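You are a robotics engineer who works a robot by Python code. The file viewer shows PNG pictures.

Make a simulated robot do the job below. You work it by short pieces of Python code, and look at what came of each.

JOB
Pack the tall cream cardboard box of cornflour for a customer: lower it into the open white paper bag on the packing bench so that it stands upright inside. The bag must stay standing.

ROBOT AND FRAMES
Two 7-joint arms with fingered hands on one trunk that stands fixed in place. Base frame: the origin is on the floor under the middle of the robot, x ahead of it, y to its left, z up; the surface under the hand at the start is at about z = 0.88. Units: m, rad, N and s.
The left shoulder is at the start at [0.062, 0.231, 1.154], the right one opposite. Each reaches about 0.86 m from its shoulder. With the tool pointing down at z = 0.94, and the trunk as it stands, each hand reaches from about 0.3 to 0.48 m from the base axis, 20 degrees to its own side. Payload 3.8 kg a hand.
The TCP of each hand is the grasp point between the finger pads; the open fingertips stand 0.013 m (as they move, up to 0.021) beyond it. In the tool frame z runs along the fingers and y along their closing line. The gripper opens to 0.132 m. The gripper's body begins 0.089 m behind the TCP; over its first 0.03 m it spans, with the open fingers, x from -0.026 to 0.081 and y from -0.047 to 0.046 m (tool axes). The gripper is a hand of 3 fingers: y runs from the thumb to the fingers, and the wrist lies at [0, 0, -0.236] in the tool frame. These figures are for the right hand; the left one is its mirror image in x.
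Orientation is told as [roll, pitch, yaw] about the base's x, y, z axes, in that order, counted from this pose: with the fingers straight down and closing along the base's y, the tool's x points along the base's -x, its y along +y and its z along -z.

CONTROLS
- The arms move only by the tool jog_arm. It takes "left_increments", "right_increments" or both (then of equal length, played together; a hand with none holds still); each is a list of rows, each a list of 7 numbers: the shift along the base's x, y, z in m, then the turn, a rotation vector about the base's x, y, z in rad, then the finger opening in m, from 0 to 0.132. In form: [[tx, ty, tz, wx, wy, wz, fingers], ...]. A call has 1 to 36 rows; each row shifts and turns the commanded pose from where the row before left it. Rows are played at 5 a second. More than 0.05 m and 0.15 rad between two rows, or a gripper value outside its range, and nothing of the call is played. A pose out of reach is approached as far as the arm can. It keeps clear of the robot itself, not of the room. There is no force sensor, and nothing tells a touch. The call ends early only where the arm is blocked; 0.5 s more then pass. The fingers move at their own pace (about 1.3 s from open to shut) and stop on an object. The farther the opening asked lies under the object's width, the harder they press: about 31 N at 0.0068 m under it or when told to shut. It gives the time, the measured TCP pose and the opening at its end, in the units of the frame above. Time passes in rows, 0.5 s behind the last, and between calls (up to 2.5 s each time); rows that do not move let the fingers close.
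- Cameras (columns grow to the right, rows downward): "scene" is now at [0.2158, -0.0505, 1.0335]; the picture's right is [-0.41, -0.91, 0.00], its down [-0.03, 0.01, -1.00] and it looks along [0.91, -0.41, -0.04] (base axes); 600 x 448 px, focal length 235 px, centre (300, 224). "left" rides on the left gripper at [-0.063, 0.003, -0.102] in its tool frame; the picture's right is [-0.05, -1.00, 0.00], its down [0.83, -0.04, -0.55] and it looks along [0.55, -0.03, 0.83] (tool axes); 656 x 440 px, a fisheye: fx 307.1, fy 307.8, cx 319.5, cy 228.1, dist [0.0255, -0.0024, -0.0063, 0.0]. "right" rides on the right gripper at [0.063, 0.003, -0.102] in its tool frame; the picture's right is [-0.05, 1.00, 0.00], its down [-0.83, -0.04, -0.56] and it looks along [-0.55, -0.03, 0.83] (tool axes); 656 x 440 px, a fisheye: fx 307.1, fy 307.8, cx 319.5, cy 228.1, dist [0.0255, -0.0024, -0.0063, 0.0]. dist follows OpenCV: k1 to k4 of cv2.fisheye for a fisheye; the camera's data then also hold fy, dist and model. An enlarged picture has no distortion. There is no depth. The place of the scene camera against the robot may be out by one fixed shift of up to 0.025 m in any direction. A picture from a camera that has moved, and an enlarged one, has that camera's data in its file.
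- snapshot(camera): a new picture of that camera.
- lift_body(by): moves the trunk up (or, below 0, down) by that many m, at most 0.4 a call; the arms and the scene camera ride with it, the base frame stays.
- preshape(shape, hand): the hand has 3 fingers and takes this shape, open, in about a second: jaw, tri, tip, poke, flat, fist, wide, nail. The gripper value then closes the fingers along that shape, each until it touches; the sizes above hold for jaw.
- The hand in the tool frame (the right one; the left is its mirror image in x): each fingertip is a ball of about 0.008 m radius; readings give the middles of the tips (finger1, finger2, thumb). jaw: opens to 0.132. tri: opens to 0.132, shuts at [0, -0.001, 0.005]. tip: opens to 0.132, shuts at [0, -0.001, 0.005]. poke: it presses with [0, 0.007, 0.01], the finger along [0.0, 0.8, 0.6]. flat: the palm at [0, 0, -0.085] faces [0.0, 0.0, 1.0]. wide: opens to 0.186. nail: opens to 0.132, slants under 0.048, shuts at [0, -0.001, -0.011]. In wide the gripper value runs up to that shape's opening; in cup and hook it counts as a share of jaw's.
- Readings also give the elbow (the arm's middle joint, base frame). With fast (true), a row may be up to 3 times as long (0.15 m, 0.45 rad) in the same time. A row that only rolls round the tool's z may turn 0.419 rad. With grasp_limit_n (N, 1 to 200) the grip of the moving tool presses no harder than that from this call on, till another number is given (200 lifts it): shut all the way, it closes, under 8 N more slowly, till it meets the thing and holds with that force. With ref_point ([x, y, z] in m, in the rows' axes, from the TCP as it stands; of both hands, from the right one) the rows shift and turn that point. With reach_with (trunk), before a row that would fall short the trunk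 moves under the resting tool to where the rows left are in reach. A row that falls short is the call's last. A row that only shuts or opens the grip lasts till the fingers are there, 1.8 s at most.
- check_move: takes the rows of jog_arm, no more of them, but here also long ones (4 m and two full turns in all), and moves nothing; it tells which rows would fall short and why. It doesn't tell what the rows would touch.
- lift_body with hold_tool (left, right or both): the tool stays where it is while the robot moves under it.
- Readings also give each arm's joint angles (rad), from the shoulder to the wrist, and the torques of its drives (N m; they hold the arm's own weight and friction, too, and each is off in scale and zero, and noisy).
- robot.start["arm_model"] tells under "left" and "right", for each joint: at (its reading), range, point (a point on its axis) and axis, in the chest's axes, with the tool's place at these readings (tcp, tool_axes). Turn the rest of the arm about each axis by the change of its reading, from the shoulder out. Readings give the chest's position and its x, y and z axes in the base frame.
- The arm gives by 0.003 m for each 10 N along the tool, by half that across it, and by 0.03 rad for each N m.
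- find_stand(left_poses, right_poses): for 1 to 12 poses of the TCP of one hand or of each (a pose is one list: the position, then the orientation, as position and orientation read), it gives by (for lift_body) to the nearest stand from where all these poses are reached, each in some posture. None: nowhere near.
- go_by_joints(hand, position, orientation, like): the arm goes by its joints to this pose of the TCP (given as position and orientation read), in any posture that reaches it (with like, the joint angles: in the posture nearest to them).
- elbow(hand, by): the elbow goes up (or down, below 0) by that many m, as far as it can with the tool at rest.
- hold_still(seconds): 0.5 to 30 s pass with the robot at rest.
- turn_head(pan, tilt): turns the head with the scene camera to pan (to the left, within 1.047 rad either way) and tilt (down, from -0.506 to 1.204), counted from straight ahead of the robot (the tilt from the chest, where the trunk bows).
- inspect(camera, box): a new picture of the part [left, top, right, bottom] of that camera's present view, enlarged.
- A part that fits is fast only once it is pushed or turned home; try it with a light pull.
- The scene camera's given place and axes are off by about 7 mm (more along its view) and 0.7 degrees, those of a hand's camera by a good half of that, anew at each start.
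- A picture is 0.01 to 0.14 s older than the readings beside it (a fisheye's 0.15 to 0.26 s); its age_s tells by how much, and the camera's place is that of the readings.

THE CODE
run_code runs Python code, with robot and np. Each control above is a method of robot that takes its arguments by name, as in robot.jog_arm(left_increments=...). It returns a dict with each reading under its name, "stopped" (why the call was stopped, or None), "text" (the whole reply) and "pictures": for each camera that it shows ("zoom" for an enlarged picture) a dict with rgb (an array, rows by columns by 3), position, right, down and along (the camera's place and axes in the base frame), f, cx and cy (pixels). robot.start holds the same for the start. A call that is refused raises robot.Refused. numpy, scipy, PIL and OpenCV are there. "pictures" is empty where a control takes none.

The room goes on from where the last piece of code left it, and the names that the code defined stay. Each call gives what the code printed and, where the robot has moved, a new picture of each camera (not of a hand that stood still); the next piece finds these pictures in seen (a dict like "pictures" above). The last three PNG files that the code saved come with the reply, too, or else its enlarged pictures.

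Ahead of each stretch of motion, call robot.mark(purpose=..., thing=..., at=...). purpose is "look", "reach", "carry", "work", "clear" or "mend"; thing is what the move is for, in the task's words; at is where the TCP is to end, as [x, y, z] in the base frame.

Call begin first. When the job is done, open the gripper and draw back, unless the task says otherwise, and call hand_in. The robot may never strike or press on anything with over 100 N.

Request:
begin()

```text
The code runs in /workdir/runs/start0.
t: 0.0
left_position: [0.3033, 0.0235, 1.2671]
left_orientation: [-0.003, 0.001, 0.001]
left_width: 0.1318
left_shape: jaw
left_fingertips: [[-0.0133, 0.0738, 0.0058], [0.0119, 0.0738, 0.0051], [-0.0006, -0.0752, 0.0037]]
left_joint angles: [2.733, 0.878, -1.314, 1.6, -0.695, 1.861, -0.072]
left_joint torques: [10.4, 2.23, 4.09, -4.4, -0.17, 0.08, -0.01]
left_elbow: [0.2648, 0.2973, 1.3961]
right_position: [0.2734, -0.2534, 1.3091]
right_orientation: [-0.001, 0.001, 0.0]
right_width: 0.132
right_shape: jaw
right_fingertips: [[0.0119, 0.074, 0.0046], [-0.0119, 0.0732, 0.0045], [-0.0005, -0.0757, 0.0038]]
right_joint angles: [0.482, 2.55, 0.635, 1.578, -0.447, 2.007, 2.279]
right_joint torques: [3.58, 5.19, 2.64, -4.35, 0.01, 0.03, 0.0]
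right_elbow: [0.067, -0.4107, 1.3953]
trunk travel left (down, up): [-0.425, 0.057]
chest position: [0.0236, -0.0002, 1.1282]
chest axes: [[0.9395, 0.0004, -0.3425], [-0.0004, 1.0, 0.0], [0.3425, 0.0001, 0.9395]]
head pan, tilt: [-0.421, 0.035]
at 0 s; pictures: scene, right, left
```

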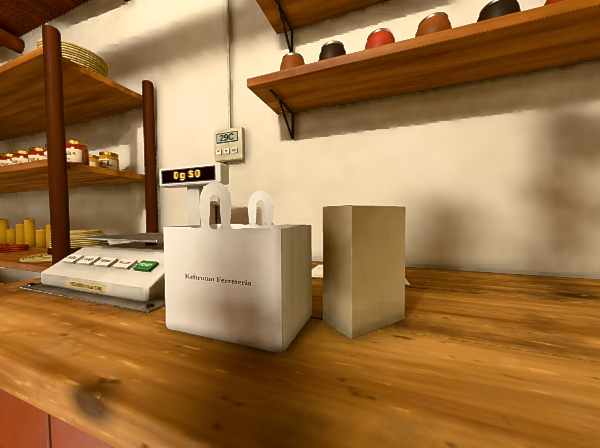

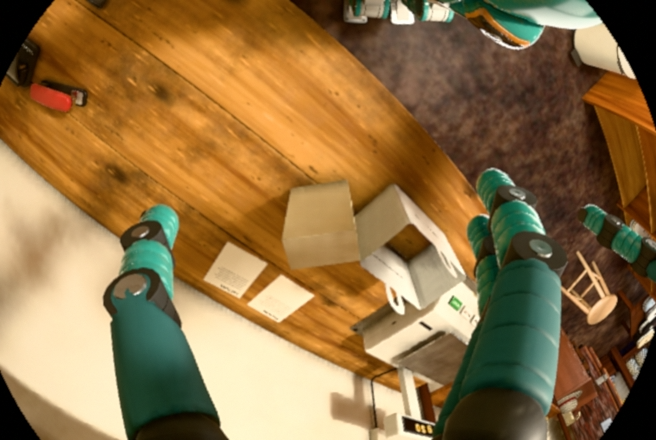

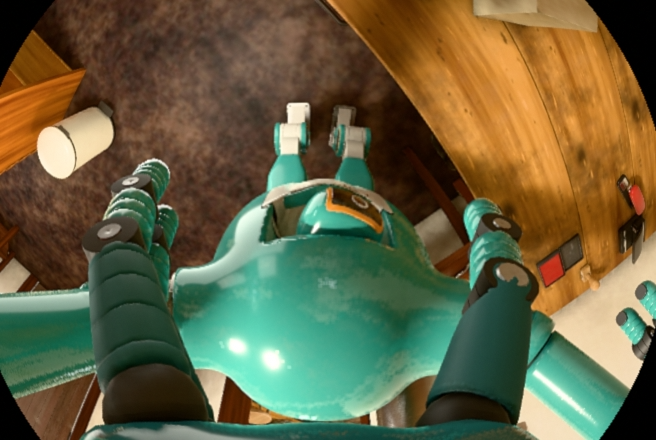

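```python
import json
S=robot.start
print(S.keys())
for k,p in S['pictures'].items():
    print(k,{a:(np.round(b,4).tolist() if a!='rgb' and not isinstance(b,str) else (b.shape if a=='rgb' else b)) for a,b in p.items()})
print(S['arm_model'])
z1=robot.inspect(camera='scene',box=[140,150,440,374])
z2=robot.inspect(camera='right',box=[260,150,500,340])
for z in (z1,z2):
    p=z['pictures']['zoom']
    print({a:(np.round(b,4).tolist() if a!='rgb' and not isinstance(b,str) else (b.shape if a=='rgb' else b)) for a,b in p.items()})
```

```text
dict_keys(['stopped', 'text', 't', 'left_position', 'left_orientation', 'left_width', 'left_shape', 'left_fingertips', 'left_joint angles', 'left_joint torques', 'left_elbow', 'right_position', 'right_orientation', 'right_width', 'right_shape', 'right_fingertips', 'right_joint angles', 'right_joint torques', 'right_elbow', 'trunk travel left (down, up)', 'chest position', 'chest axes', 'head pan, tilt', 'pictures', 'arm_model'])
scene {'position': [0.2158, -0.0505, 1.0335], 'right': [-0.4078, -0.9131, 0.0], 'down': [-0.0326, 0.0145, -0.9994], 'along': [0.9125, -0.4075, -0.0357], 'f': 234.6, 'cx': 300.0, 'cy': 224.0, 'age_s': 0.028, 'rgb': (448, 600, 3)}
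right {'position': [0.2092, -0.2484, 1.4101], 'right': [0.0505, 0.9987, 0.0006], 'down': [0.8307, -0.0424, 0.555], 'along': [0.5544, -0.0275, -0.8318], 'f': 307.1, 'cx': 319.5, 'cy': 228.1, 'fy': 307.8, 'dist': [0.0255, -0.0024, -0.0063, 0.0], 'model': 'fisheye', 'age_s': 0.189, 'rgb': (440, 656, 3)}
left {'position': [0.3678, 0.0247, 1.3716], 'right': [0.0544, -0.9985, 0.0005], 'down': [-0.8296, -0.045, 0.5566], 'along': [-0.5557, -0.0307, -0.8308], 'f': 307.1, 'cx': 319.5, 'cy': 228.1, 'fy': 307.8, 'dist': [0.0255, -0.0024, -0.0063, 0.0], 'model': 'fisheye', 'age_s': 0.196, 'rgb': (440, 656, 3)}
{'left': {'at': [2.73336, 0.87773, -1.31441, 1.60047, -0.69377, 1.86017, -0.07103], 'range': [[-1.15192, 2.96706], [-0.40143, 2.56563], [-2.56563, 2.56563], [0.03491, 2.51327], [-2.86234, 2.86234], [-2.00713, 2.00713], [-3.00197, 3.00197]], 'point': [[0.02, 0.1739, 0.0], [0.0281, 0.2313, 0.0374], [0.0603, 0.2598, 0.124], [0.1346, 0.2983, 0.3357], [0.1413, 0.2152, 0.3904], [0.1346, 0.0218, 0.4497], [0.1535, 0.0217, 0.398]], 'axis': [[0.0, -0.9553, -0.2955], [-0.9178, -0.1173, 0.3792], [-0.3325, -0.2945, -0.8959], [0.9428, -0.127, -0.3082], [0.0329, 0.9555, -0.2931], [0.937, 0.0726, 0.3418], [-0.3428, 0.0014, 0.9394]], 'slides': [False, False, False, False, False, False, False], 'tcp': [0.2157, 0.0215, 0.2277], 'tool_axes': [[-0.9394, -0.0016, -0.3428], [-0.001, 1.0, -0.0019], [0.3428, -0.0014, -0.9394]]}, 'right': {'at': [0.48189, 2.5494, 0.6346, 1.57708, -0.44646, 2.00643, 2.27975], 'range': [[-1.15192, 2.96706], [-0.40143, 2.56563], [-2.56563, 2.56563], [0.03491, 2.51327], [-2.86234, 2.86234], [-2.00713, 2.00713], [-3.00197, 3.00197]], 'point': [[0.02, -0.1739, 0.0], [0.0295, -0.2422, 0.0022], [0.0013, -0.2983, 0.0759], [-0.0496, -0.4116, 0.2666], [-0.0103, -0.3725, 0.3494], [0.0912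, -0.253, 0.4774], [0.11, -0.253, 0.4258]], 'axis': [[0.0, -0.9553, 0.2955], [-0.8861, -0.137, -0.4428], [-0.2909, -0.5793, 0.7614], [-0.8159, 0.5658, 0.1188], [0.5015, 0.5903, 0.6325], [-0.6117, 0.7589, -0.2233], [0.3431, 0.0001, -0.9393]], 'slides': [False, False, False, False, False, False, False], 'tcp': [0.1722, -0.253, 0.2554], 'tool_axes': [[-0.9393, -0.0003, -0.3431], [-0.0003, 1.0, 0.0], [0.3431, 0.0001, -0.9393]]}}
{'position': [0.2158, -0.0505, 1.0335], 'right': [-0.4078, -0.9131, 0.0], 'down': [-0.0326, 0.0145, -0.9994], 'along': [0.9125, -0.4075, -0.0357], 'f': 469.1, 'cx': 320.0, 'cy': 148.0, 'age_s': 0.028, 'rgb': (448, 600, 3)}
{'position': [0.2092, -0.2484, 1.4101], 'right': [0.0505, 0.9987, 0.0006], 'down': [0.8307, -0.0424, 0.555], 'along': [0.5544, -0.0275, -0.8318], 'f': 730.9, 'cx': 149.4, 'cy': 277.8, 'age_s': 0.189, 'rgb': (656, 656, 3)}
at 0 s; pictures: 002_zoom.png, 003_zoom.png
```

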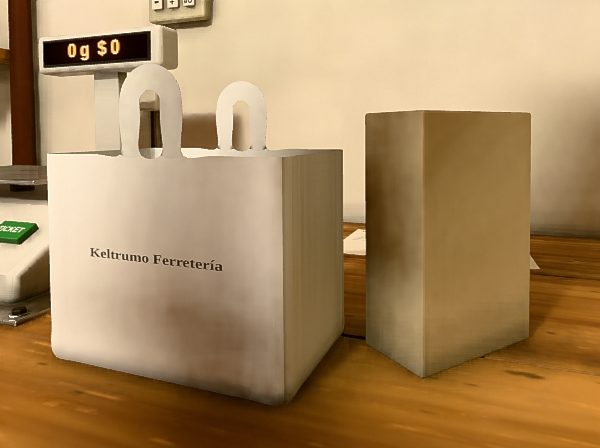

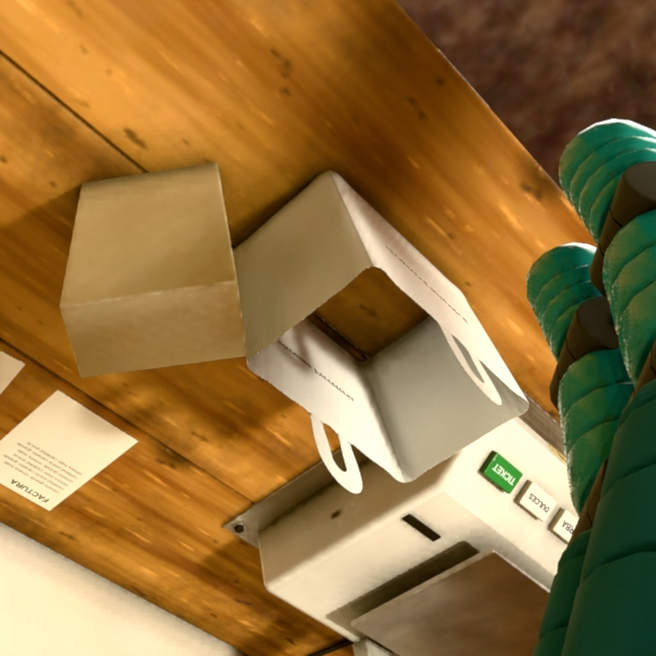

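```python
from PIL import Image, ImageDraw
import cv2
def zoom(cam,box):
    return robot.inspect(camera=cam,box=box)['pictures']['zoom']
def info(p): return {a:(np.round(b,4).tolist() if a!='rgb' and not isinstance(b,str) else (b.shape if a=='rgb' else b)) for a,b in p.items()}
Zs_box=zoom('scene',[280,195,480,345])
Zs_bag=zoom('scene',[125,175,365,355])
Zr=zoom('right',[275,170,475,330])
for p in (Zs_box,Zs_bag,Zr): print(info(p))
def save(p,name,s=2):
    im=Image.fromarray(p['rgb']); im=im.resize((im.width*s,im.height*s),Image.BICUBIC); im.save(name)
save(Zs_box,'a.png');save(Zs_bag,'b.png');save(Zr,'c.png')
```

```text
{'position': [0.2158, -0.0505, 1.0335], 'right': [-0.4078, -0.9131, 0.0], 'down': [-0.0326, 0.0145, -0.9994], 'along': [0.9125, -0.4075, -0.0357], 'f': 700.5, 'cx': 61.1, 'cy': 86.6, 'age_s': 0.028, 'rgb': (448, 600, 3)}
{'position': [0.2158, -0.0505, 1.0335], 'right': [-0.4078, -0.9131, 0.0], 'down': [-0.0326, 0.0145, -0.9994], 'along': [0.9125, -0.4075, -0.0357], 'f': 583.8, 'cx': 436.9, 'cy': 122.0, 'age_s': 0.028, 'rgb': (448, 600, 3)}
{'position': [0.2092, -0.2484, 1.4101], 'right': [0.0505, 0.9987, 0.0006], 'down': [0.8307, -0.0424, 0.555], 'along': [0.5544, -0.0275, -0.8318], 'f': 906.9, 'cx': 136.8, 'cy': 252.3, 'age_s': 0.189, 'rgb': (656, 656, 3)}
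at 0 s; pictures: a.png, b.png, c.png
```

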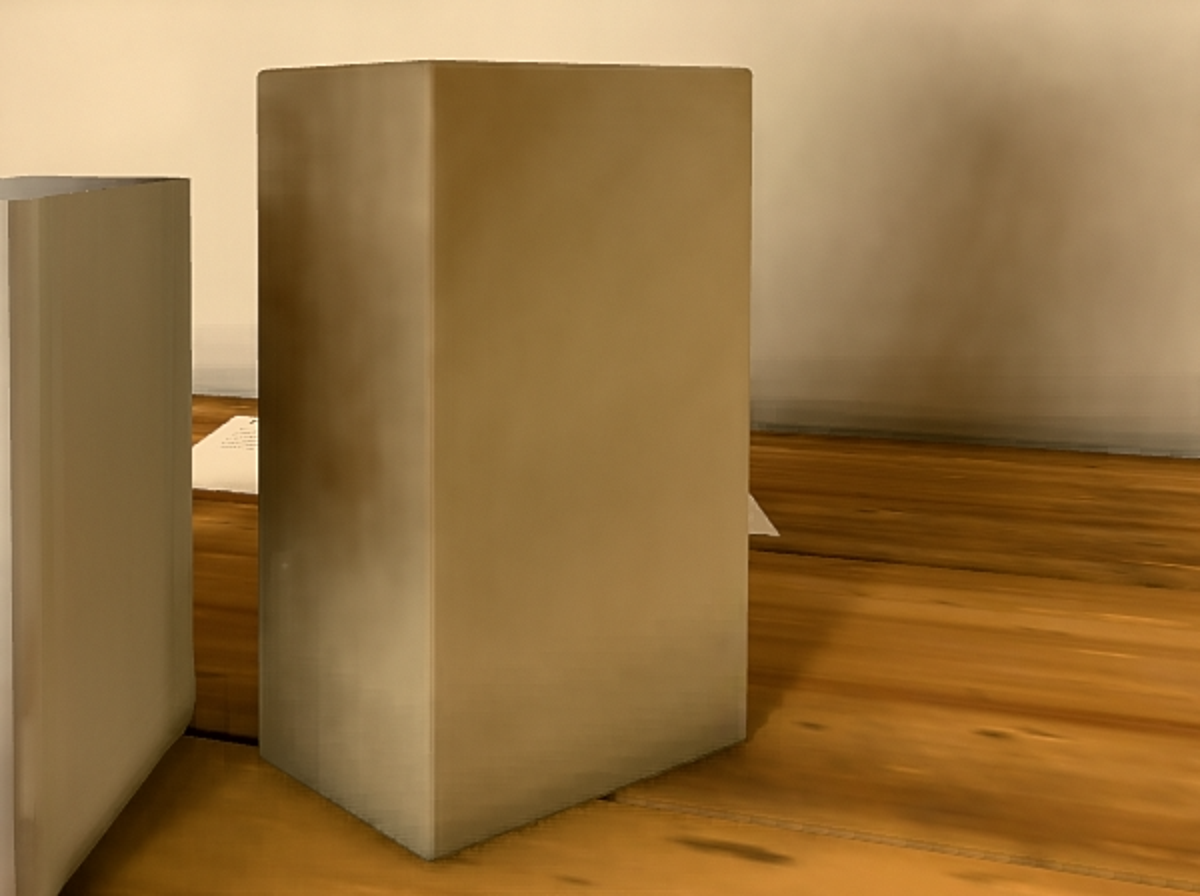

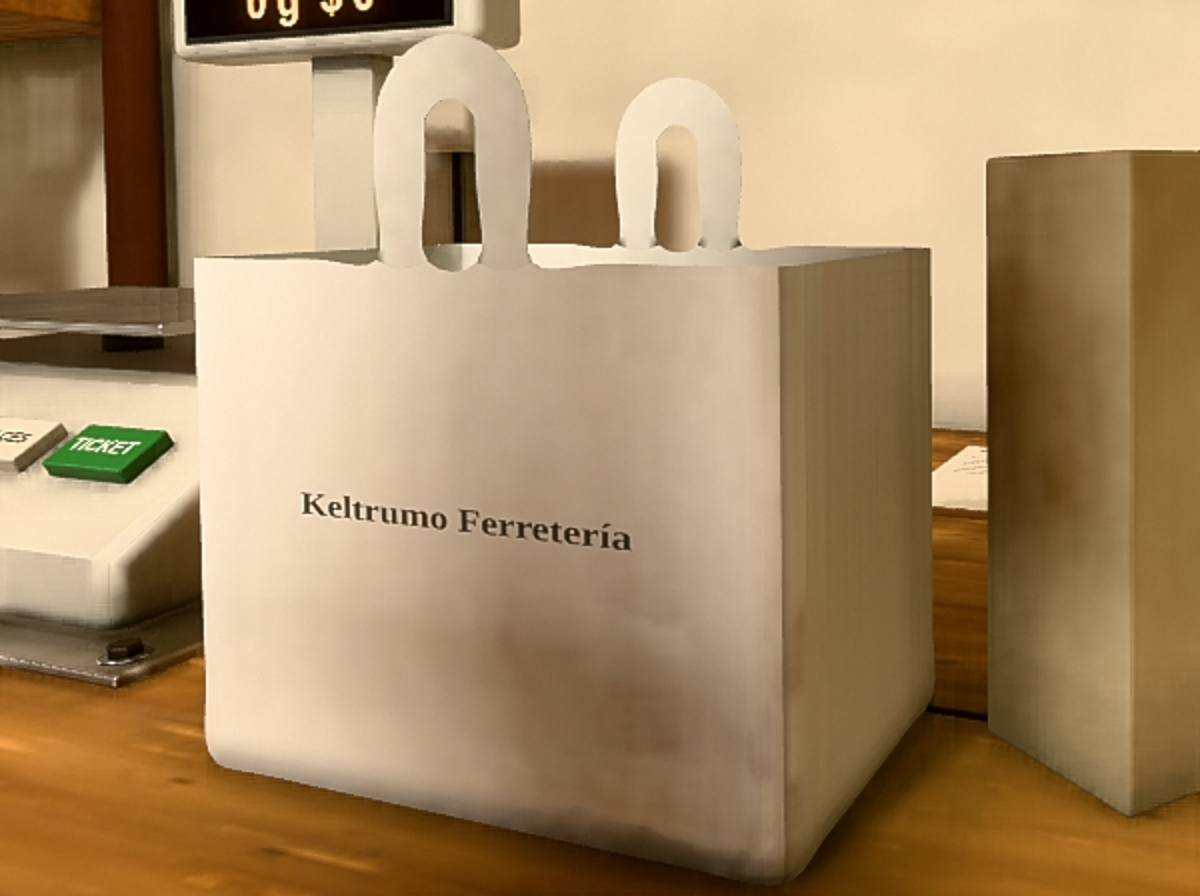

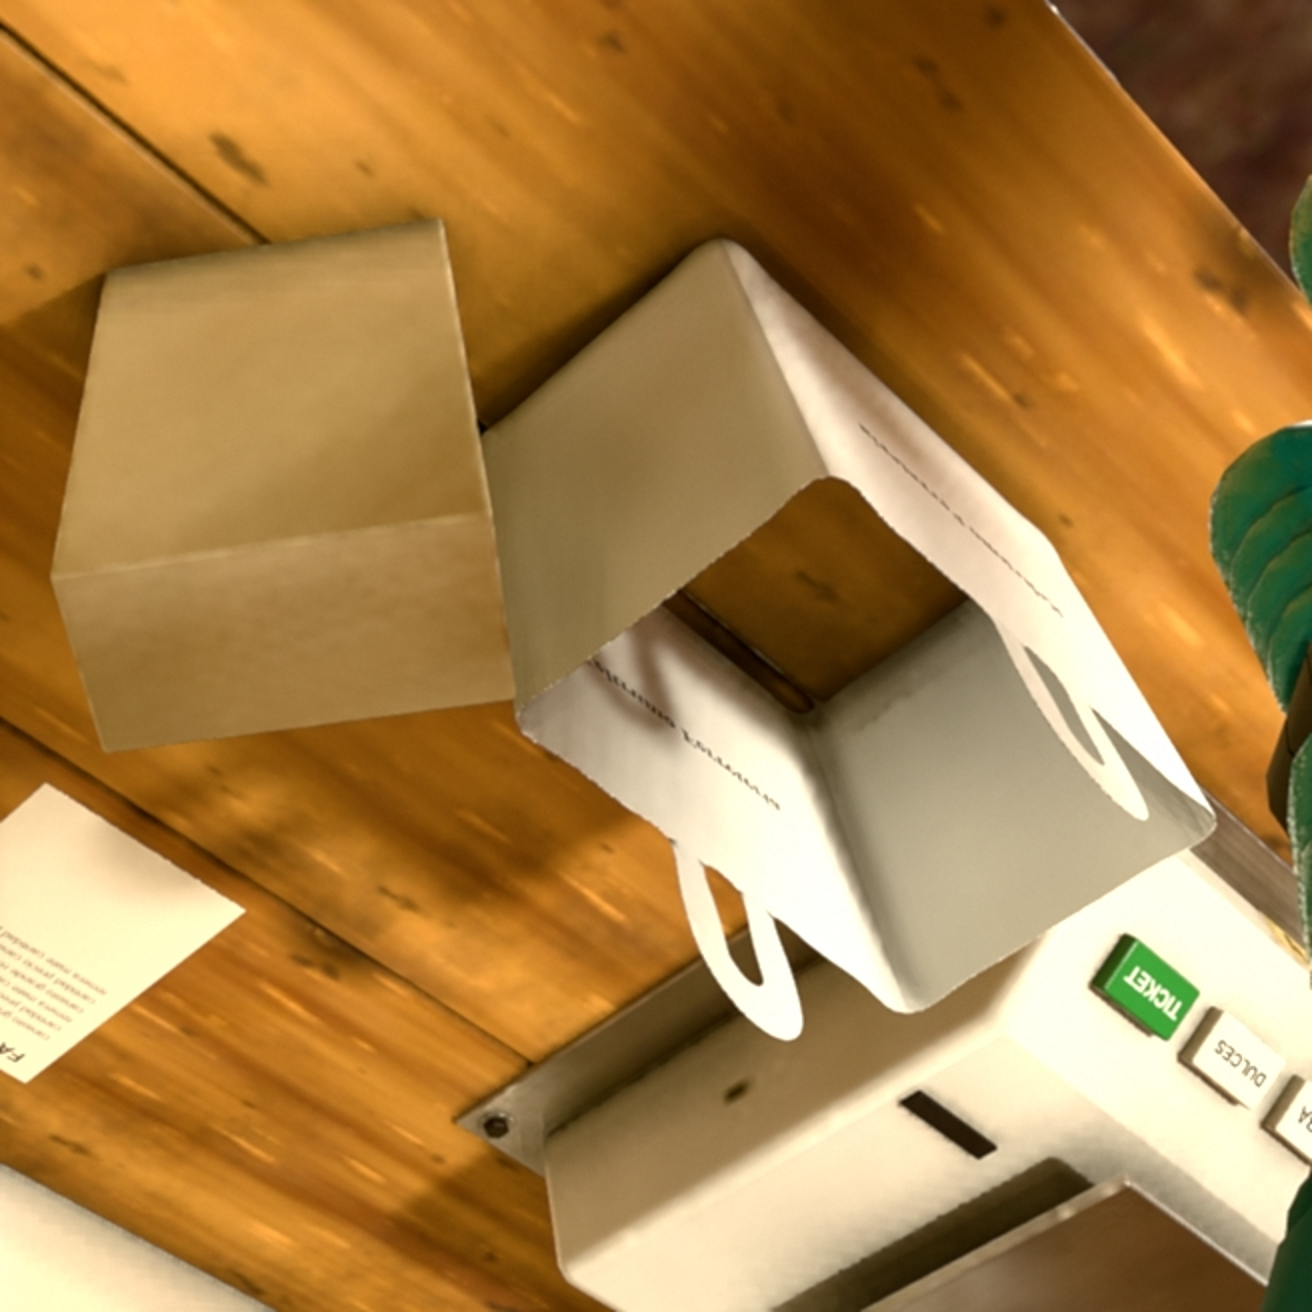

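```python
def ray(p,u,v,s=1):
    u=(u+0.5)/s-0.5 if s!=1 else u; v=(v+0.5)/s-0.5 if s!=1 else v
    if p.get('model')=='fisheye':
        K=np.array([[p['f'],0,p['cx']],[0,p['fy'],p['cy']],[0,0,1]])
        x,y=cv2.fisheye.undistortPoints(np.array([[[u,v]]],float),K,np.array(p['dist'],float))[0,0]
    else:
        x=(u-p['cx'])/p['f'];y=(v-p['cy'])/p['f']
    d=x*np.array(p['right'])+y*np.array(p['down'])+np.array(p['along'])
    return np.array(p['position']),d/np.linalg.norm(d)
def tri(*rs):
    A=np.zeros((3,3));b=np.zeros(3)
    for o,d in rs:
        M=np.eye(3)-np.outer(d,d);A+=M;b+=M@o
    x=np.linalg.solve(A,b)
    return x,[np.linalg.norm((np.eye(3)-np.outer(d,d))@(x-o)) for o,d in rs]
def onz(r,z):
    o,d=r;return o+d*(z-o[2])/d[2]
def proj(p,X):
    X=np.array(X)-np.array(p['position']);x,y,z=X@np.array(p['right']),X@np.array(p['down']),X@np.array(p['along'])
    if p.get('model')=='fisheye':
        r=np.hypot(x,y);th=np.arctan2(r,z);k=p['dist'];td=th*(1+k[0]*th**2+k[1]*th**4+k[2]*th**6+k[3]*th**8)
        return np.array([p['cx']+p['f']*td*x/r,p['cy']+p['fy']*td*y/r])
    return np.array([p['cx']+p['f']*x/z,p['cy']+p['f']*y/z])
np.set_printoptions(precision=4,suppress=True)
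pairs={'box top near':(Zs_box,(432,60),(489,512)),'box top left':(Zs_box,(258,71),(515,698)),'box top right':(Zs_box,(752,68),(53,577)),
'box bot near':(Zs_box,(430,860),(442,219)),'box bot right':(Zs_box,(746,738),(107,271)),
'bag top NR':(Zs_bag,(790,266),(833,476)),'bag top NL':(Zs_bag,(195,257),(1216,822)),'bag top FR':(Zs_bag,(928,248),(516,718)),
'bag bot NR':(Zs_bag,(790,884),(722,238)),'handle N':(Zs_bag,(455,34),(1143,820)),'handle F':(Zs_bag,(680,77),(790,1040)),
'ticket':(Zs_bag,(107,443),(1150,990))}
for k,(p,a,b) in pairs.items():
    x,e=tri(ray(p,*a,2),ray(Zr,*b,2));print(k,x,np.round(e,4), 'rightcam@.88',onz(ray(Zr,*b,2),0.88) if 'bot' in k else '', onz(ray(p,*a,2),0.88) if 'bot' in k else '')
```

```text
box top near [ 0.4485 -0.2146  1.0492] [0.0072 0.0072] rightcam@.88  
box top left [ 0.5064 -0.2077  1.0493] [0.0075 0.0075] rightcam@.88  
box top right [ 0.4629 -0.319   1.0489] [0.0058 0.0058] rightcam@.88  
box bot near [ 0.4447 -0.2126  0.8906] [0.0073 0.0073] rightcam@.88 [ 0.456  -0.2071  0.88  ] [ 0.4517 -0.226   0.88  ]
box bot right [ 0.4592 -0.3168  0.8892] [0.0054 0.0054] rightcam@.88 [ 0.4688 -0.3153  0.88  ] [ 0.4673 -0.3335  0.88  ]
bag top NR [ 0.4582 -0.1292  1.0246] [0.0099 0.0099] rightcam@.88  
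bag top NL [ 0.5887 -0.0031  1.0225] [0.0083 0.0083] rightcam@.88  
bag top FR [ 0.5356 -0.2039  1.0232] [0.0075 0.0075] rightcam@.88  
bag bot NR [ 0.4551 -0.1281  0.89  ] [0.0096 0.0096] rightcam@.88 [ 0.4672 -0.1176  0.88  ] [ 0.4591 -0.1383  0.88  ]
handle N [ 0.5261 -0.0642  1.0817] [0.0119 0.0119] rightcam@.88  
handle F [ 0.6003 -0.1405  1.0814] [0.0119 0.0119] rightcam@.88  
ticket [0.7523 0.0453 0.9434] [0.0078 0.0078] rightcam@.88
at 0 s; pictures: none, as the robot has not moved
```

```python
Zl=zoom('left',[440,0,640,120]);print(info(Zl));save(Zl,'a.png')
Zl2=zoom('left',[500,140,656,300]);print(info(Zl2));save(Zl2,'b.png')
Zr2=zoom('right',[0,0,160,160]);print(info(Zr2));save(Zr2,'c.png')
```

```text
{'position': [0.3678, 0.0247, 1.3716], 'right': [0.0544, -0.9985, 0.0005], 'down': [-0.8296, -0.045, 0.5566], 'along': [-0.5557, -0.0307, -0.8308], 'f': 372.8, 'cx': -143.5, 'cy': 799.2, 'age_s': 0.196, 'rgb': (656, 656, 3)}
{'position': [0.3678, 0.0247, 1.3716], 'right': [0.0544, -0.9985, 0.0005], 'down': [-0.8296, -0.045, 0.5566], 'along': [-0.5557, -0.0307, -0.8308], 'f': 499.6, 'cx': -329.6, 'cy': 353.5, 'age_s': 0.196, 'rgb': (656, 656, 3)}
{'position': [0.2092, -0.2484, 1.4101], 'right': [0.0505, 0.9987, 0.0006], 'down': [0.8307, -0.0424, 0.555], 'along': [0.5544, -0.0275, -0.8318], 'f': 345.5, 'cx': 740.7, 'cy': 740.7, 'age_s': 0.189, 'rgb': (656, 656, 3)}
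at 0 s; pictures: a.png, b.png, c.png
```

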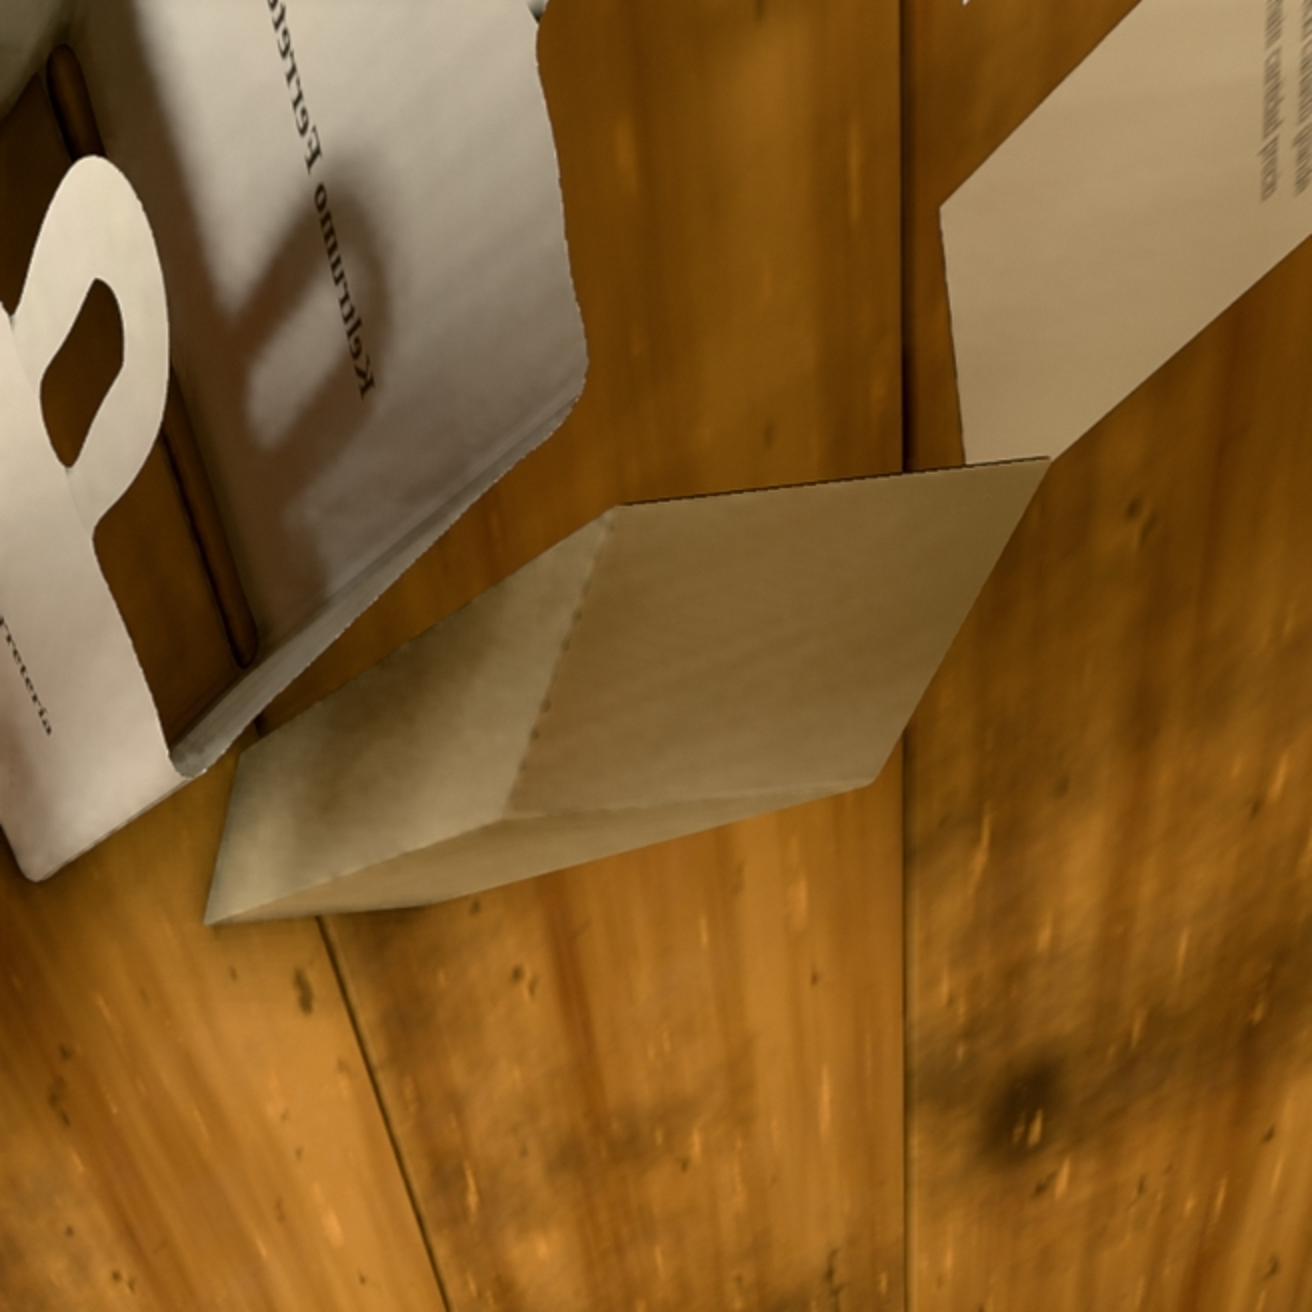

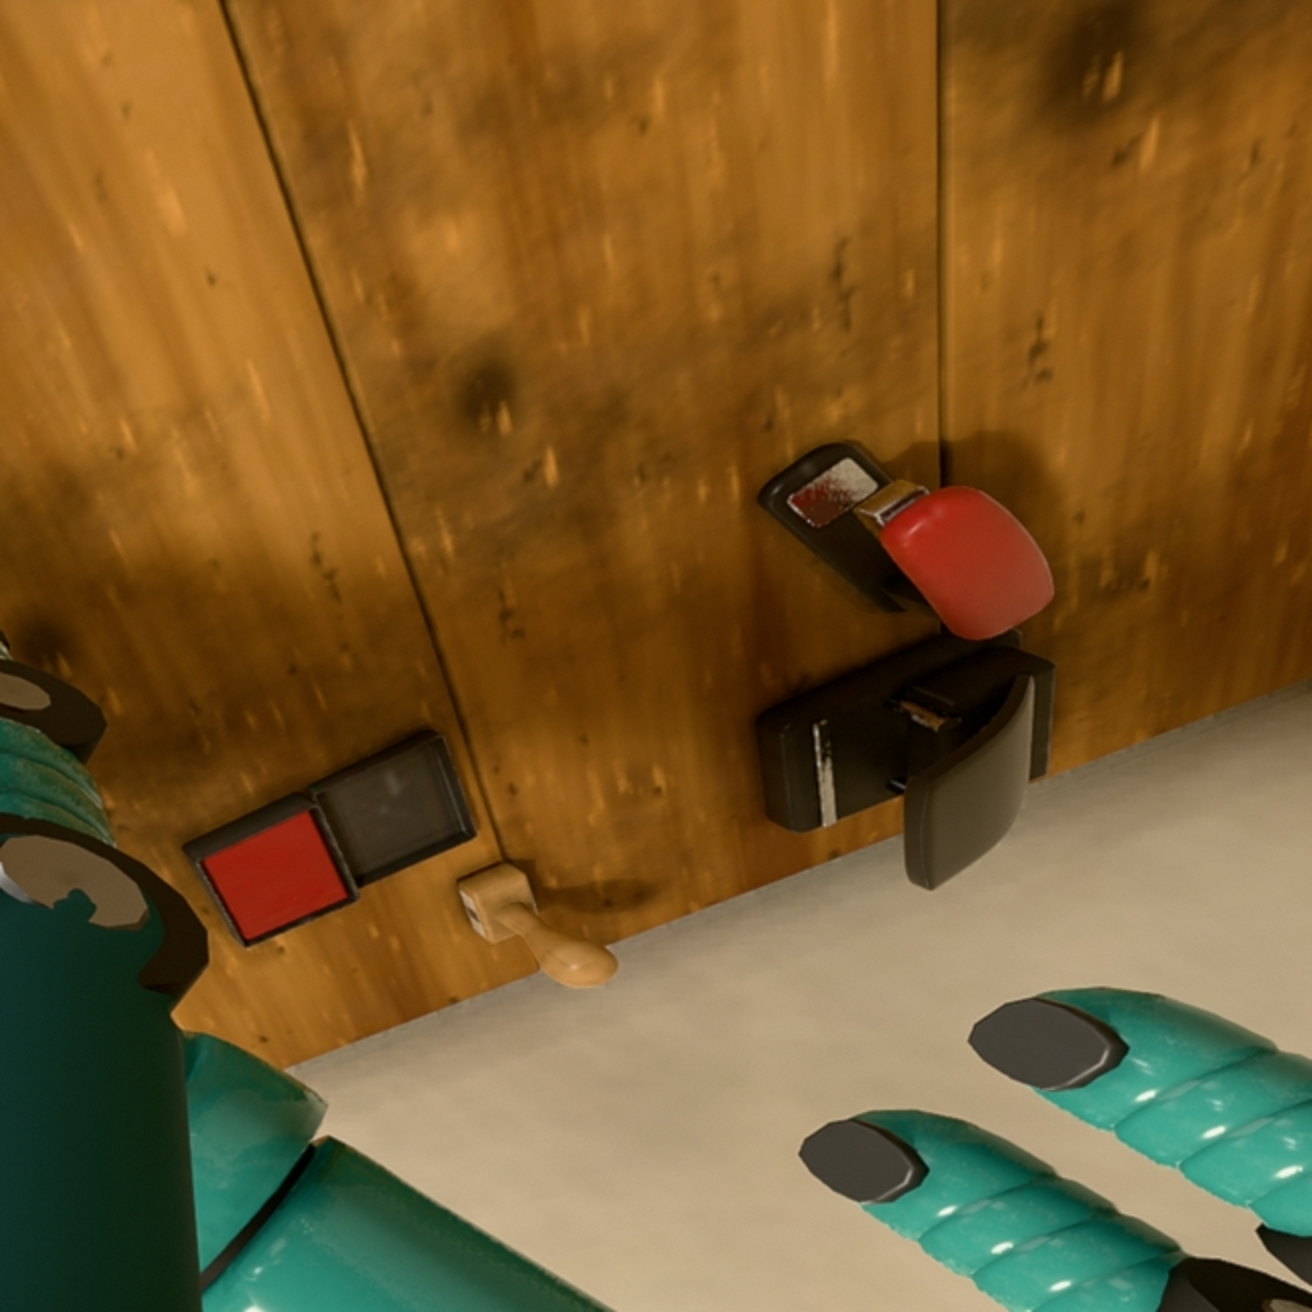

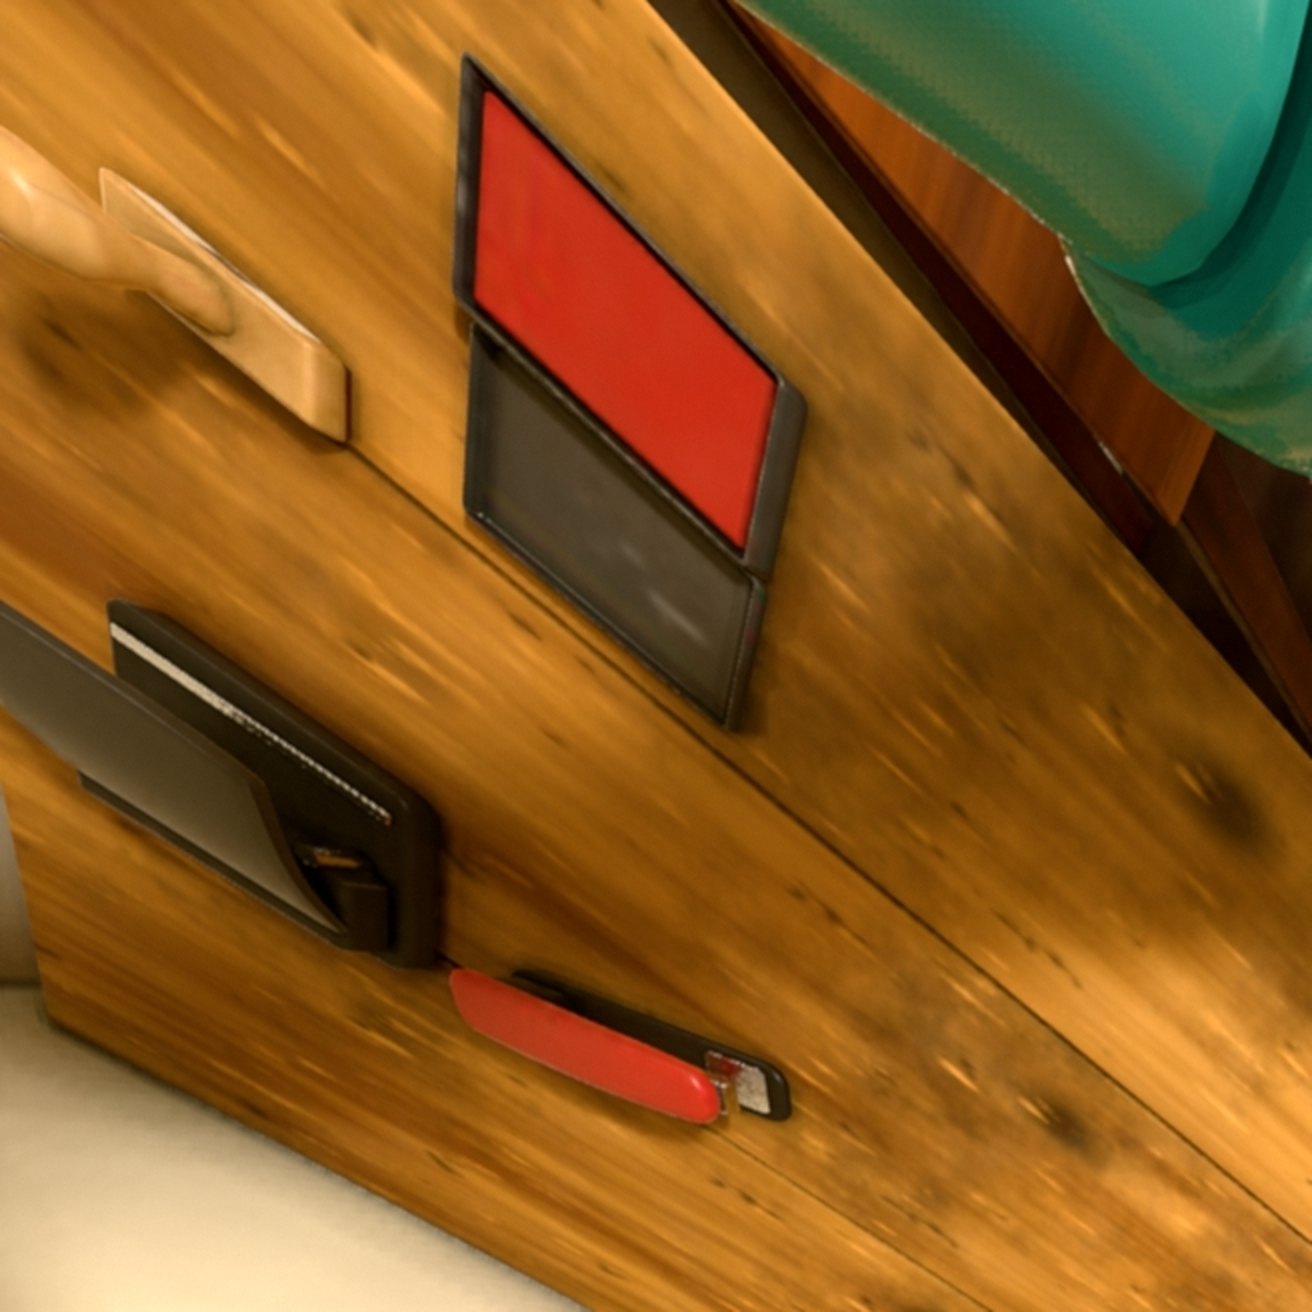

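```python
from scipy.optimize import least_squares
from scipy.spatial.transform import Rotation as Rot
def adj(p,dp,dr):
    q=dict(p);R=Rot.from_rotvec(dr).as_matrix()
    q['position']=np.array(p['position'])+dp
    for k in('right','down','along'): q[k]=R@np.array(p[k])
    return q
obs=[ # name, cam, pic, uv (2x)
('b_tn','s',Zs_box,(432,60)),('b_tl','s',Zs_box,(258,71)),('b_tr','s',Zs_box,(752,68)),('b_bn','s',Zs_box,(430,860)),('b_bl','s',Zs_box,(260,757)),('b_br','s',Zs_box,(746,738)),
('b_bn','r',Zr,(442,219)),('b_br','r',Zr,(107,271)),('b_tn','r',Zr,(489,512)),('b_tr','r',Zr,(53,577)),('b_tl','r',Zr,(515,698)),('b_tf','r',Zr,(104,751)),
('b_tn','l',Zl,(503,818)),('b_tl','l',Zl,(617,506)),('b_tf','l',Zl,(1050,457)),('b_tr','l',Zl,(873,783)),('b_bn','l',Zl,(204,924)),('b_bl','l',Zl,(240,752)),
('gNR','s',Zs_bag,(790,266)),('gNL','s',Zs_bag,(195,257)),('gFR','s',Zs_bag,(928,248)),('hN','s',Zs_bag,(455,34)),('hF','s',Zs_bag,(680,77)),
('gNR','r',Zr,(833,476)),('gNL','r',Zr,(1216,822)),('gFR','r',Zr,(516,718)),('hN','r',Zr,(1143,820)),('hF','r',Zr,(790,1040)),
('gNR','l',Zl,(185,778)),('gFR','l',Zl,(585,385)),('hN','l',Zl,(95,155)),
('paper','r',Zr,(245,911)),('paper','l',Zl,(940,207)),
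]
free=['gNR','gNL','gFR','hN','hF']
def boxpts(b):
    x,y,yaw,w,d,z0,h=b
    a=np.array([np.cos(yaw),np.sin(yaw),0]);l=np.array([-np.sin(yaw),np.cos(yaw),0]);c=np.array([x,y,z0]);up=np.array([0,0,h])
    P={'b_bn':c-a*d/2+l*w/2,'b_bl':c+a*d/2+l*w/2,'b_br':c-a*d/2-l*w/2,'b_bf':c+a*d/2-l*w/2}
    for k in list(P):P['b_t'+k[-1]]=P[k]+up
    return P
def unpack(x):
    P=boxpts(x[:7])
    for i,k in enumerate(free):P[k]=x[25+3*i:28+3*i]
    C={'s':(x[7:10],x[10:13]),'r':(x[13:16],x[16:19]),'l':(x[19:22],x[22:25])}
    return P,C
def res(x):
    P,C=unpack(x);r=[]
    for n,c,p,uv in obs:
        if n not in P: continue
        uvv=(np.array(uv)+.5)/2-.5
        r+=list((proj(adj(p,*C[c]),P[n])-uvv)/(1.0 if n[0]=='b' else 4))
    r+=list(C['s'][0]/0.014)+list(C['s'][1]/0.008)
    for c in 'rl': r+=list(C[c][0]/0.003)+list(C[c][1]/0.005)
    r.append((x[5]-0.88)/0.006)
    return np.array(r)
x0=np.r_[0.485,-0.26,0.13,0.105,0.058,0.88,0.165,np.zeros(18),[0.4582,-0.1292,1.0246],[0.5887,-0.0031,1.0225],[0.5356,-0.2039,1.0232],[0.5261,-0.0642,1.0817],[0.6003,-0.1405,1.0814]]
sol=least_squares(res,x0);P,C=unpack(sol.x)
print(sol.x[:7],np.degrees(sol.x[2]));print(C);print(np.round(sol.fun,1))
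print(np.sqrt(np.diag(np.linalg.inv(sol.jac.T@sol.jac)))[:7])
for k in P:print(k,P[k])
zr=adj(Zr,*C['r']);zt=P['gNR'][2]
P['gFL']=onz(ray(zr,912,1012,2),zt);print(P['gFL'])
for a,b in(('gNR','gNL'),('gFR','gFL'),('gNR','gFR'),('gNL','gFL'),('hN','hF')):
    d=P[b]-P[a];print(a,b,np.linalg.norm(d),np.degrees(np.arctan2(d[1],d[0])))
print((P['gNR']+P['gNL']+P['gFR']+P['gFL'])/4,(P['hN']+P['hF'])/2)
```

```text
[ 0.4881 -0.2613  0.1258  0.1075  0.058   0.8815  0.1678] 7.209238951275079
{'s': (array([-0.0012,  0.017 ,  0.0015]), array([ 0.0024, -0.0064, -0.0058])), 'r': (array([ 0.0001, -0.001 , -0.0003]), array([-0.0051,  0.0032,  0.0006])), 'l': (array([-0.    ,  0.0002, -0.0001]), array([-0.    ,  0.0004,  0.0015]))}
[-0.4 -0.1  1.3 -0.1 -0.1  0.8 -0.2 -0.6  0.9 -1.1 -0.1  1.1 -1.2 -0.6
  0.4 -0.1  0.4  0.5 -0.3 -0.7 -0.1  0.1  0.9  0.8 -1.  -0.3 -0.9 -0.2
  1.1  0.3 -0.  -0.4 -1.   0.1 -0.   0.2 -0.7 -0.3  0.4  0.2  0.2  0.
 -4.5  1.1 -1.4 -0.8 -0.6 -0.4  0.5  0.1  0.   0.3 -0.   0.2 -1.1 -0.5
  0.2  0.1 -0.2 -0.   3.8  1.  -0.1  1.2  0.1  0.3 -0.8 -0.7  0.  -0.3
 -0.1 -1.   0.6  0.1 -0.   0.1 -0.  -0.   0.1  0.3  0.2]
[0.0031 0.0028 0.004  0.0011 0.0006 0.0047 0.0017]
b_bn [ 0.4526 -0.2116  0.8815]
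b_bl [ 0.5102 -0.2043  0.8815]
b_br [ 0.4661 -0.3183  0.8815]
b_bf [ 0.5237 -0.311   0.8815]
b_tn [ 0.4526 -0.2116  1.0493]
b_tl [ 0.5102 -0.2043  1.0493]
b_tr [ 0.4661 -0.3183  1.0493]
b_tf [ 0.5237 -0.311   1.0493]
gNR [ 0.4625 -0.1236  1.0226]
gNL [0.5892 0.0039 1.0218]
gFR [ 0.5405 -0.2004  1.0225]
hN [ 0.5334 -0.0515  1.0775]
hF [ 0.6038 -0.1342  1.0818]
[ 0.6655 -0.0736  1.0226]
gNR gNL 0.1797639182998082 45.17856382355136
gFR gFL 0.1780736097628645 45.38774243694008
gNR gFR 0.10946487520795785 -44.557062917384506
gNL gFL 0.10882298233427465 -45.44517542517339
hN hF 0.10868972939106462 -49.57807552349824
[ 0.5644 -0.0984  1.0224] [ 0.5686 -0.0928  1.0796]
at 0 s; pictures: none, as the robot has not moved
```

```python
p0=np.array(S['right_position'])
def rows_abs(start,yaw0,poses):
    rows=[];p=np.array(start);y=yaw0
    for q,yy,w in poses:
        rows.append(list(np.array(q)-p)+[0,0,yy-y,w]);p=np.array(q);y=yy
    return rows
yb=np.radians(7.2);yg=np.radians(-44.7)
poses=[([0.488,-0.2613,1.11],yb,.132),([0.488,-0.2613,1.027],yb,.132),([0.488,-0.2613,1.2],yb,.1),([0.5,-0.22,1.245],-0.3,.1),([0.5644,-0.0984,1.245],yg,.1),([0.5644,-0.0984,1.027],yg,.1),([0.5644,-0.0984,1.15],yg,.132)]
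r=robot.check_move(right_increments=rows_abs(p0,0,poses));print(r['text'])
r=robot.find_stand(right_poses=[list(q)+[0,0,y] for q,y,w in poses]);print(r['text'])
```

```text
right hand would fall short: row 3, 4, 5, 6, 7 (row 3: joint 2 at its end (1 is at the shoulder); short by 0.03 m and 0.0 rad; another posture of the arm reaches the last pose; with reach_with the robot looks for a place from which the rows are in reach)
right fingertips at the last pose, as now bent (base frame): [[0.607, -0.037, 1.145], [0.624, -0.054, 1.145], [0.511, -0.151, 1.146]]
by: None
at 0 s; pictures: scene
```

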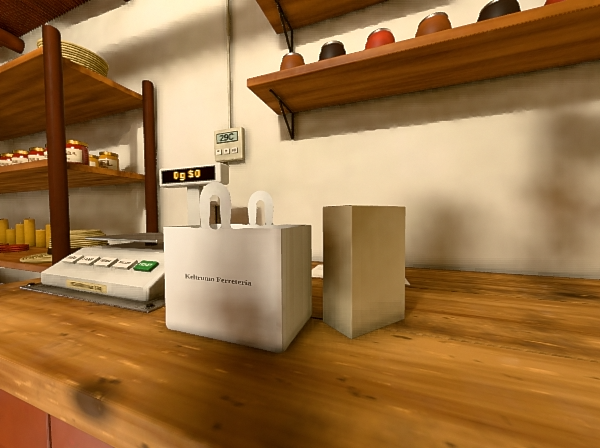

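```python
AM=S['arm_model']
chest_p=np.array(S['chest position']);chest_R=np.array(S['chest axes']).T
def fk(q,side='right',cp=None,cR=None,allpts=False):
    m=AM[side];cp=chest_p if cp is None else cp;cR=chest_R if cR is None else cR
    R=np.eye(3);t=np.zeros(3);pts=[];axs=[]
    for i in range(7):
        a=np.array(m['axis'][i]);a=a/np.linalg.norm(a);p=np.array(m['point'][i])
        pts.append(cp+cR@(R@p+t));axs.append(cR@R@a)
        Ri=Rot.from_rotvec(a*(q[i]-m['at'][i])).as_matrix()
        t=R@(p-Ri@p)+t;R=R@Ri
    pos=cp+cR@(R@np.array(m['tcp'])+t);Rt=cR@R@np.array(m['tool_axes']).T
    return (pos,Rt,pts,axs) if allpts else (pos,Rt)
R0=np.diag([-1.,1,-1])
def Rrpy(o): return Rot.from_euler('xyz',o).as_matrix()@R0
def rpy(R): return Rot.from_matrix(R@R0.T).as_euler('xyz')
print(fk(S['right_joint angles']),fk(S['left_joint angles'],'left'))
def ik(pos,R,q0,side='right',marg=0.03,cp=None,cR=None,w=0.003):
    lim=np.array(AM[side]['range']);lo=lim[:,0]+marg;hi=lim[:,1]-marg
    q0=np.clip(q0,lo+1e-4,hi-1e-4)
    def f(q):
        p,Rt=fk(q,side,cp,cR);return np.r_[p-pos,0.3*Rot.from_matrix(Rt@R.T).as_rotvec(),w*(q-q0)]
    s=least_squares(f,q0,bounds=(lo,hi),max_nfev=60)
    return s.x,np.linalg.norm(s.fun[:6])
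def best(pos,R,side,n=8,cp=None,cR=None):
    lim=np.array(AM[side]['range']);rng=np.random.default_rng(0);out=[]
    for k in range(n):
        q0=np.array(AM[side]['at']) if k==0 else rng.uniform(lim[:,0],lim[:,1])
        q,e=ik(pos,R,q0,side,cp=cp,cR=cR,w=0.0005);out.append((e,q))
        if e<5e-4:break
    out.sort(key=lambda a:a[0]);return out[0]
import time
t=time.time()
B=np.array([0.4881,-0.2613]);G=np.array([0.5644,-0.0984])
def Rg(yaw,tilt): # tilt>0: wrist toward tool +x (camera side), fingers point to tool -x
    return Rrpy([0,-tilt,yaw])
for side in('right','left'):
  for nm,y1,y2 in(('wide',7.2,-44.7),('narrow+',97.2,45.3),('narrow-',-82.8,-134.7)):
    if side=='left' and nm!='wide':continue
    for tl in(0,20,35,50):
        T=np.radians(tl)*(-1 if nm=='narrow-' else 1)
        es=[best(np.r_[xy,z],Rg(np.radians(y),T),side,n=4)[0] for xy,z,y in((B,1.027,y1),(B,1.19,y1),(G,1.19,y2),(G,1.245,y2),(G,1.027,y2))]
        print(side,nm,tl,np.round(es,3),round(time.time()-t))
```

```text
(array([ 0.2728, -0.2531,  1.3091]), array([[-1.    , -0.0019,  0.0004],
       [-0.0019,  1.    , -0.0019],
       [-0.0004, -0.0019, -1.    ]])) (array([0.3046, 0.0216, 1.2684]), array([[-1.    , -0.0016,  0.0012],
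       [-0.0017,  1.    , -0.0012],
       [-0.0012, -0.0013, -1.    ]]))
right wide 0 [0. 0. 0. 0. 0.] 1
right wide 20 [0.    0.    0.    0.    0.014] 2
right wide 35 [0.    0.    0.011 0.    0.06 ] 3
right wide 50 [0.    0.    0.045 0.01  0.102] 4
right narrow+ 0 [0. 0. 0. 0. 0.] 5
right narrow+ 20 [0.    0.    0.    0.    0.012] 6
right narrow+ 35 [0.    0.    0.    0.    0.009] 6
right narrow+ 50 [0. 0. 0. 0. 0.] 7
right narrow- 0 [0. 0. 0. 0. 0.] 9
right narrow- 20 [0. 0. 0. 0. 0.] 11
right narrow- 35 [0. 0. 0. 0. 0.] 12
right narrow- 50 [0. 0. 0. 0. 0.] 13
left wide 0 [0.028 0.066 0.029 0.05  0.   ] 17
left wide 20 [0.    0.031 0.    0.    0.   ] 18
left wide 35 [0.    0.006 0.    0.    0.   ] 19
left wide 50 [0. 0. 0. 0. 0.] 20
at 0 s; pictures: none, as the robot has not moved
```

```python
print(np.array(AM['right']['range']).T)
for nm,y1,y2,tl in(('wide',7.2,-44.7,0),('wide',7.2,-44.7,10),('wide',7.2,-44.7,20),('narrow-',-82.8,-134.7,-20),('narrow-',-82.8,-134.7,-35)):
    print(nm,tl)
    q=np.array(S['right_joint angles'])
    for xy,z,y in((B,1.11,y1),(B,1.027,y1),(B,1.19,y1),(G,1.19,y2),(G,1.245,y2),(G,1.027,y2)):
        R=Rg(np.radians(y),np.radians(tl))
        for _ in range(2): q,e=ik(np.r_[xy,z],R,q,w=0.002)
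        fs=robot.find_stand(right_poses=[list(np.r_[xy,z])+list(rpy(R))])
        print(xy,z,np.round(q,2),round(e,4),np.round(fk(q,allpts=True)[2][3],2),fs['text'].strip())
```

```text
[[-1.1519 -0.4014 -2.5656  0.0349 -2.8623 -2.0071 -3.002 ]
 [ 2.9671  2.5656  2.5656  2.5133  2.8623  2.0071  3.002 ]]
wide 0
[ 0.4881 -0.2613] 1.11 [-0.54  2.54  1.16  1.44 -0.95  1.62  2.07] 0.0 [ 0.23 -0.41  1.32] by: 0.0
[ 0.4881 -0.2613] 1.027 [-0.65  2.51  1.11  1.6  -1.02  1.41  2.12] 0.0 [ 0.24 -0.43  1.29] by: 0.0
[ 0.4881 -0.2613] 1.19 [-0.67  2.54  1.57  1.29 -1.08  1.91  2.1 ] 0.0126 [ 0.24 -0.42  1.3 ] by: 0.0
[ 0.5644 -0.0984] 1.19 [-0.57  2.54  1.38  1.44 -0.92  1.49  2.97] 0.1424 [ 0.23 -0.41  1.32] by: None
[ 0.5644 -0.0984] 1.245 [-0.51  2.54  1.4   1.39 -0.9   1.56  2.97] 0.1548 [ 0.23 -0.41  1.33] by: None
[ 0.5644 -0.0984] 1.027 [-0.83  2.54  1.36  1.58 -1.02  1.25  2.97] 0.1285 [ 0.26 -0.42  1.27] by: 0.0
wide 10
[ 0.4881 -0.2613] 1.11 [-0.17  2.54  0.72  1.65 -0.84  1.3   2.04] 0.0 [ 0.19 -0.41  1.36] by: 0.0
[ 0.4881 -0.2613] 1.027 [-0.28  2.53  0.67  1.8  -0.93  1.08  2.11] 0.0 [ 0.2  -0.42  1.34] by: 0.0
[ 0.4881 -0.2613] 1.19 [-0.24  2.54  0.97  1.43 -0.87  1.58  2.03] 0.0 [ 0.19 -0.41  1.35] by: 0.0
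[ 0.5644 -0.0984] 1.19 [-0.54  2.54  1.38  1.49 -1.05  1.48  2.97] 0.1464 [ 0.23 -0.41  1.32] by: None
[ 0.5644 -0.0984] 1.245 [-0.48  2.54  1.41  1.44 -1.05  1.55  2.97] 0.1564 [ 0.22 -0.41  1.33] by: None
[ 0.5644 -0.0984] 1.027 [-0.8   2.54  1.35  1.61 -1.13  1.24  2.97] 0.14 [ 0.26 -0.42  1.28] by: 0.0
wide 20
[ 0.4881 -0.2613] 1.11 [ 0.02  2.49  0.55  1.84 -0.92  1.09  2.12] 0.0 [ 0.15 -0.43  1.36] by: 0.0
[ 0.4881 -0.2613] 1.027 [-0.1   2.5   0.49  1.98 -1.06  0.85  2.23] 0.0 [ 0.17 -0.43  1.35] by: 0.0
[ 0.4881 -0.2613] 1.19 [ 0.06  2.53  0.63  1.64 -0.82  1.3   2.02] 0.0 [ 0.15 -0.41  1.38] by: 0.0
[ 0.5644 -0.0984] 1.19 [-0.53  2.54  1.41  1.54 -1.19  1.49  2.97] 0.1525 [ 0.23 -0.41  1.32] by: 0.0
[ 0.5644 -0.0984] 1.245 [-0.47  2.54  1.43  1.5  -1.19  1.56  2.97] 0.1593 [ 0.22 -0.41  1.33] by: None
[ 0.5644 -0.0984] 1.027 [-0.8   2.54  1.38  1.64 -1.27  1.26  2.97] 0.1553 [ 0.26 -0.42  1.28] by: 0.0
narrow- -20
[ 0.4881 -0.2613] 1.11 [-0.17  2.54  0.34  1.44 -0.22  1.34  2.97] 0.0553 [ 0.19 -0.42  1.35] by: 0.0
[ 0.4881 -0.2613] 1.027 [-0.3   2.54  0.36  1.56 -0.25  1.13  2.97] 0.0407 [ 0.21 -0.42  1.33] by: 0.0
[ 0.4881 -0.2613] 1.19 [-0.11  2.54  0.39  1.28 -0.22  1.53  2.97] 0.0742 [ 0.18 -0.42  1.36] by: 0.0
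[ 0.5644 -0.0984] 1.19 [-0.69  2.54  1.57  1.53  2.08 -1.31  1.65] 0.0687 [ 0.24 -0.42  1.3 ] by: 0.0
[ 0.5644 -0.0984] 1.245 [-0.6   2.54  1.57  1.46  2.12 -1.38  1.62] 0.0827 [ 0.23 -0.41  1.32] by: 0.0
[ 0.5644 -0.0984] 1.027 [-0.98  2.54  1.57  1.72  1.85 -1.07  1.74] 0.0523 [ 0.27 -0.43  1.25] by: 0.0
narrow- -35
[ 0.4881 -0.2613] 1.11 [-0.27  2.54  0.38  1.36 -0.04  1.39  2.97] 0.0149 [ 0.2  -0.42  1.34] by: 0.0
[ 0.4881 -0.2613] 1.027 [-0.43  2.54  0.44  1.45 -0.08  1.22  2.94] 0.0 [ 0.22 -0.42  1.32] by: 0.0
[ 0.4881 -0.2613] 1.19 [-0.17  2.54  0.36  1.24 -0.    1.56  2.97] 0.0407 [ 0.19 -0.42  1.35] by: 0.0
[ 0.5644 -0.0984] 1.19 [-0.71  2.54  1.57  1.54  2.05 -1.13  1.66] 0.0215 [ 0.25 -0.42  1.3 ] by: 0.0
[ 0.5644 -0.0984] 1.245 [-0.62  2.54  1.57  1.47  2.11 -1.2   1.63] 0.035 [ 0.24 -0.41  1.31] by: 0.0
[ 0.5644 -0.0984] 1.027 [-1.03  2.54  1.57  1.76  1.75 -0.86  1.8 ] 0.0092 [ 0.27 -0.43  1.24] by: 0.0
at 0 s; pictures: scene
```

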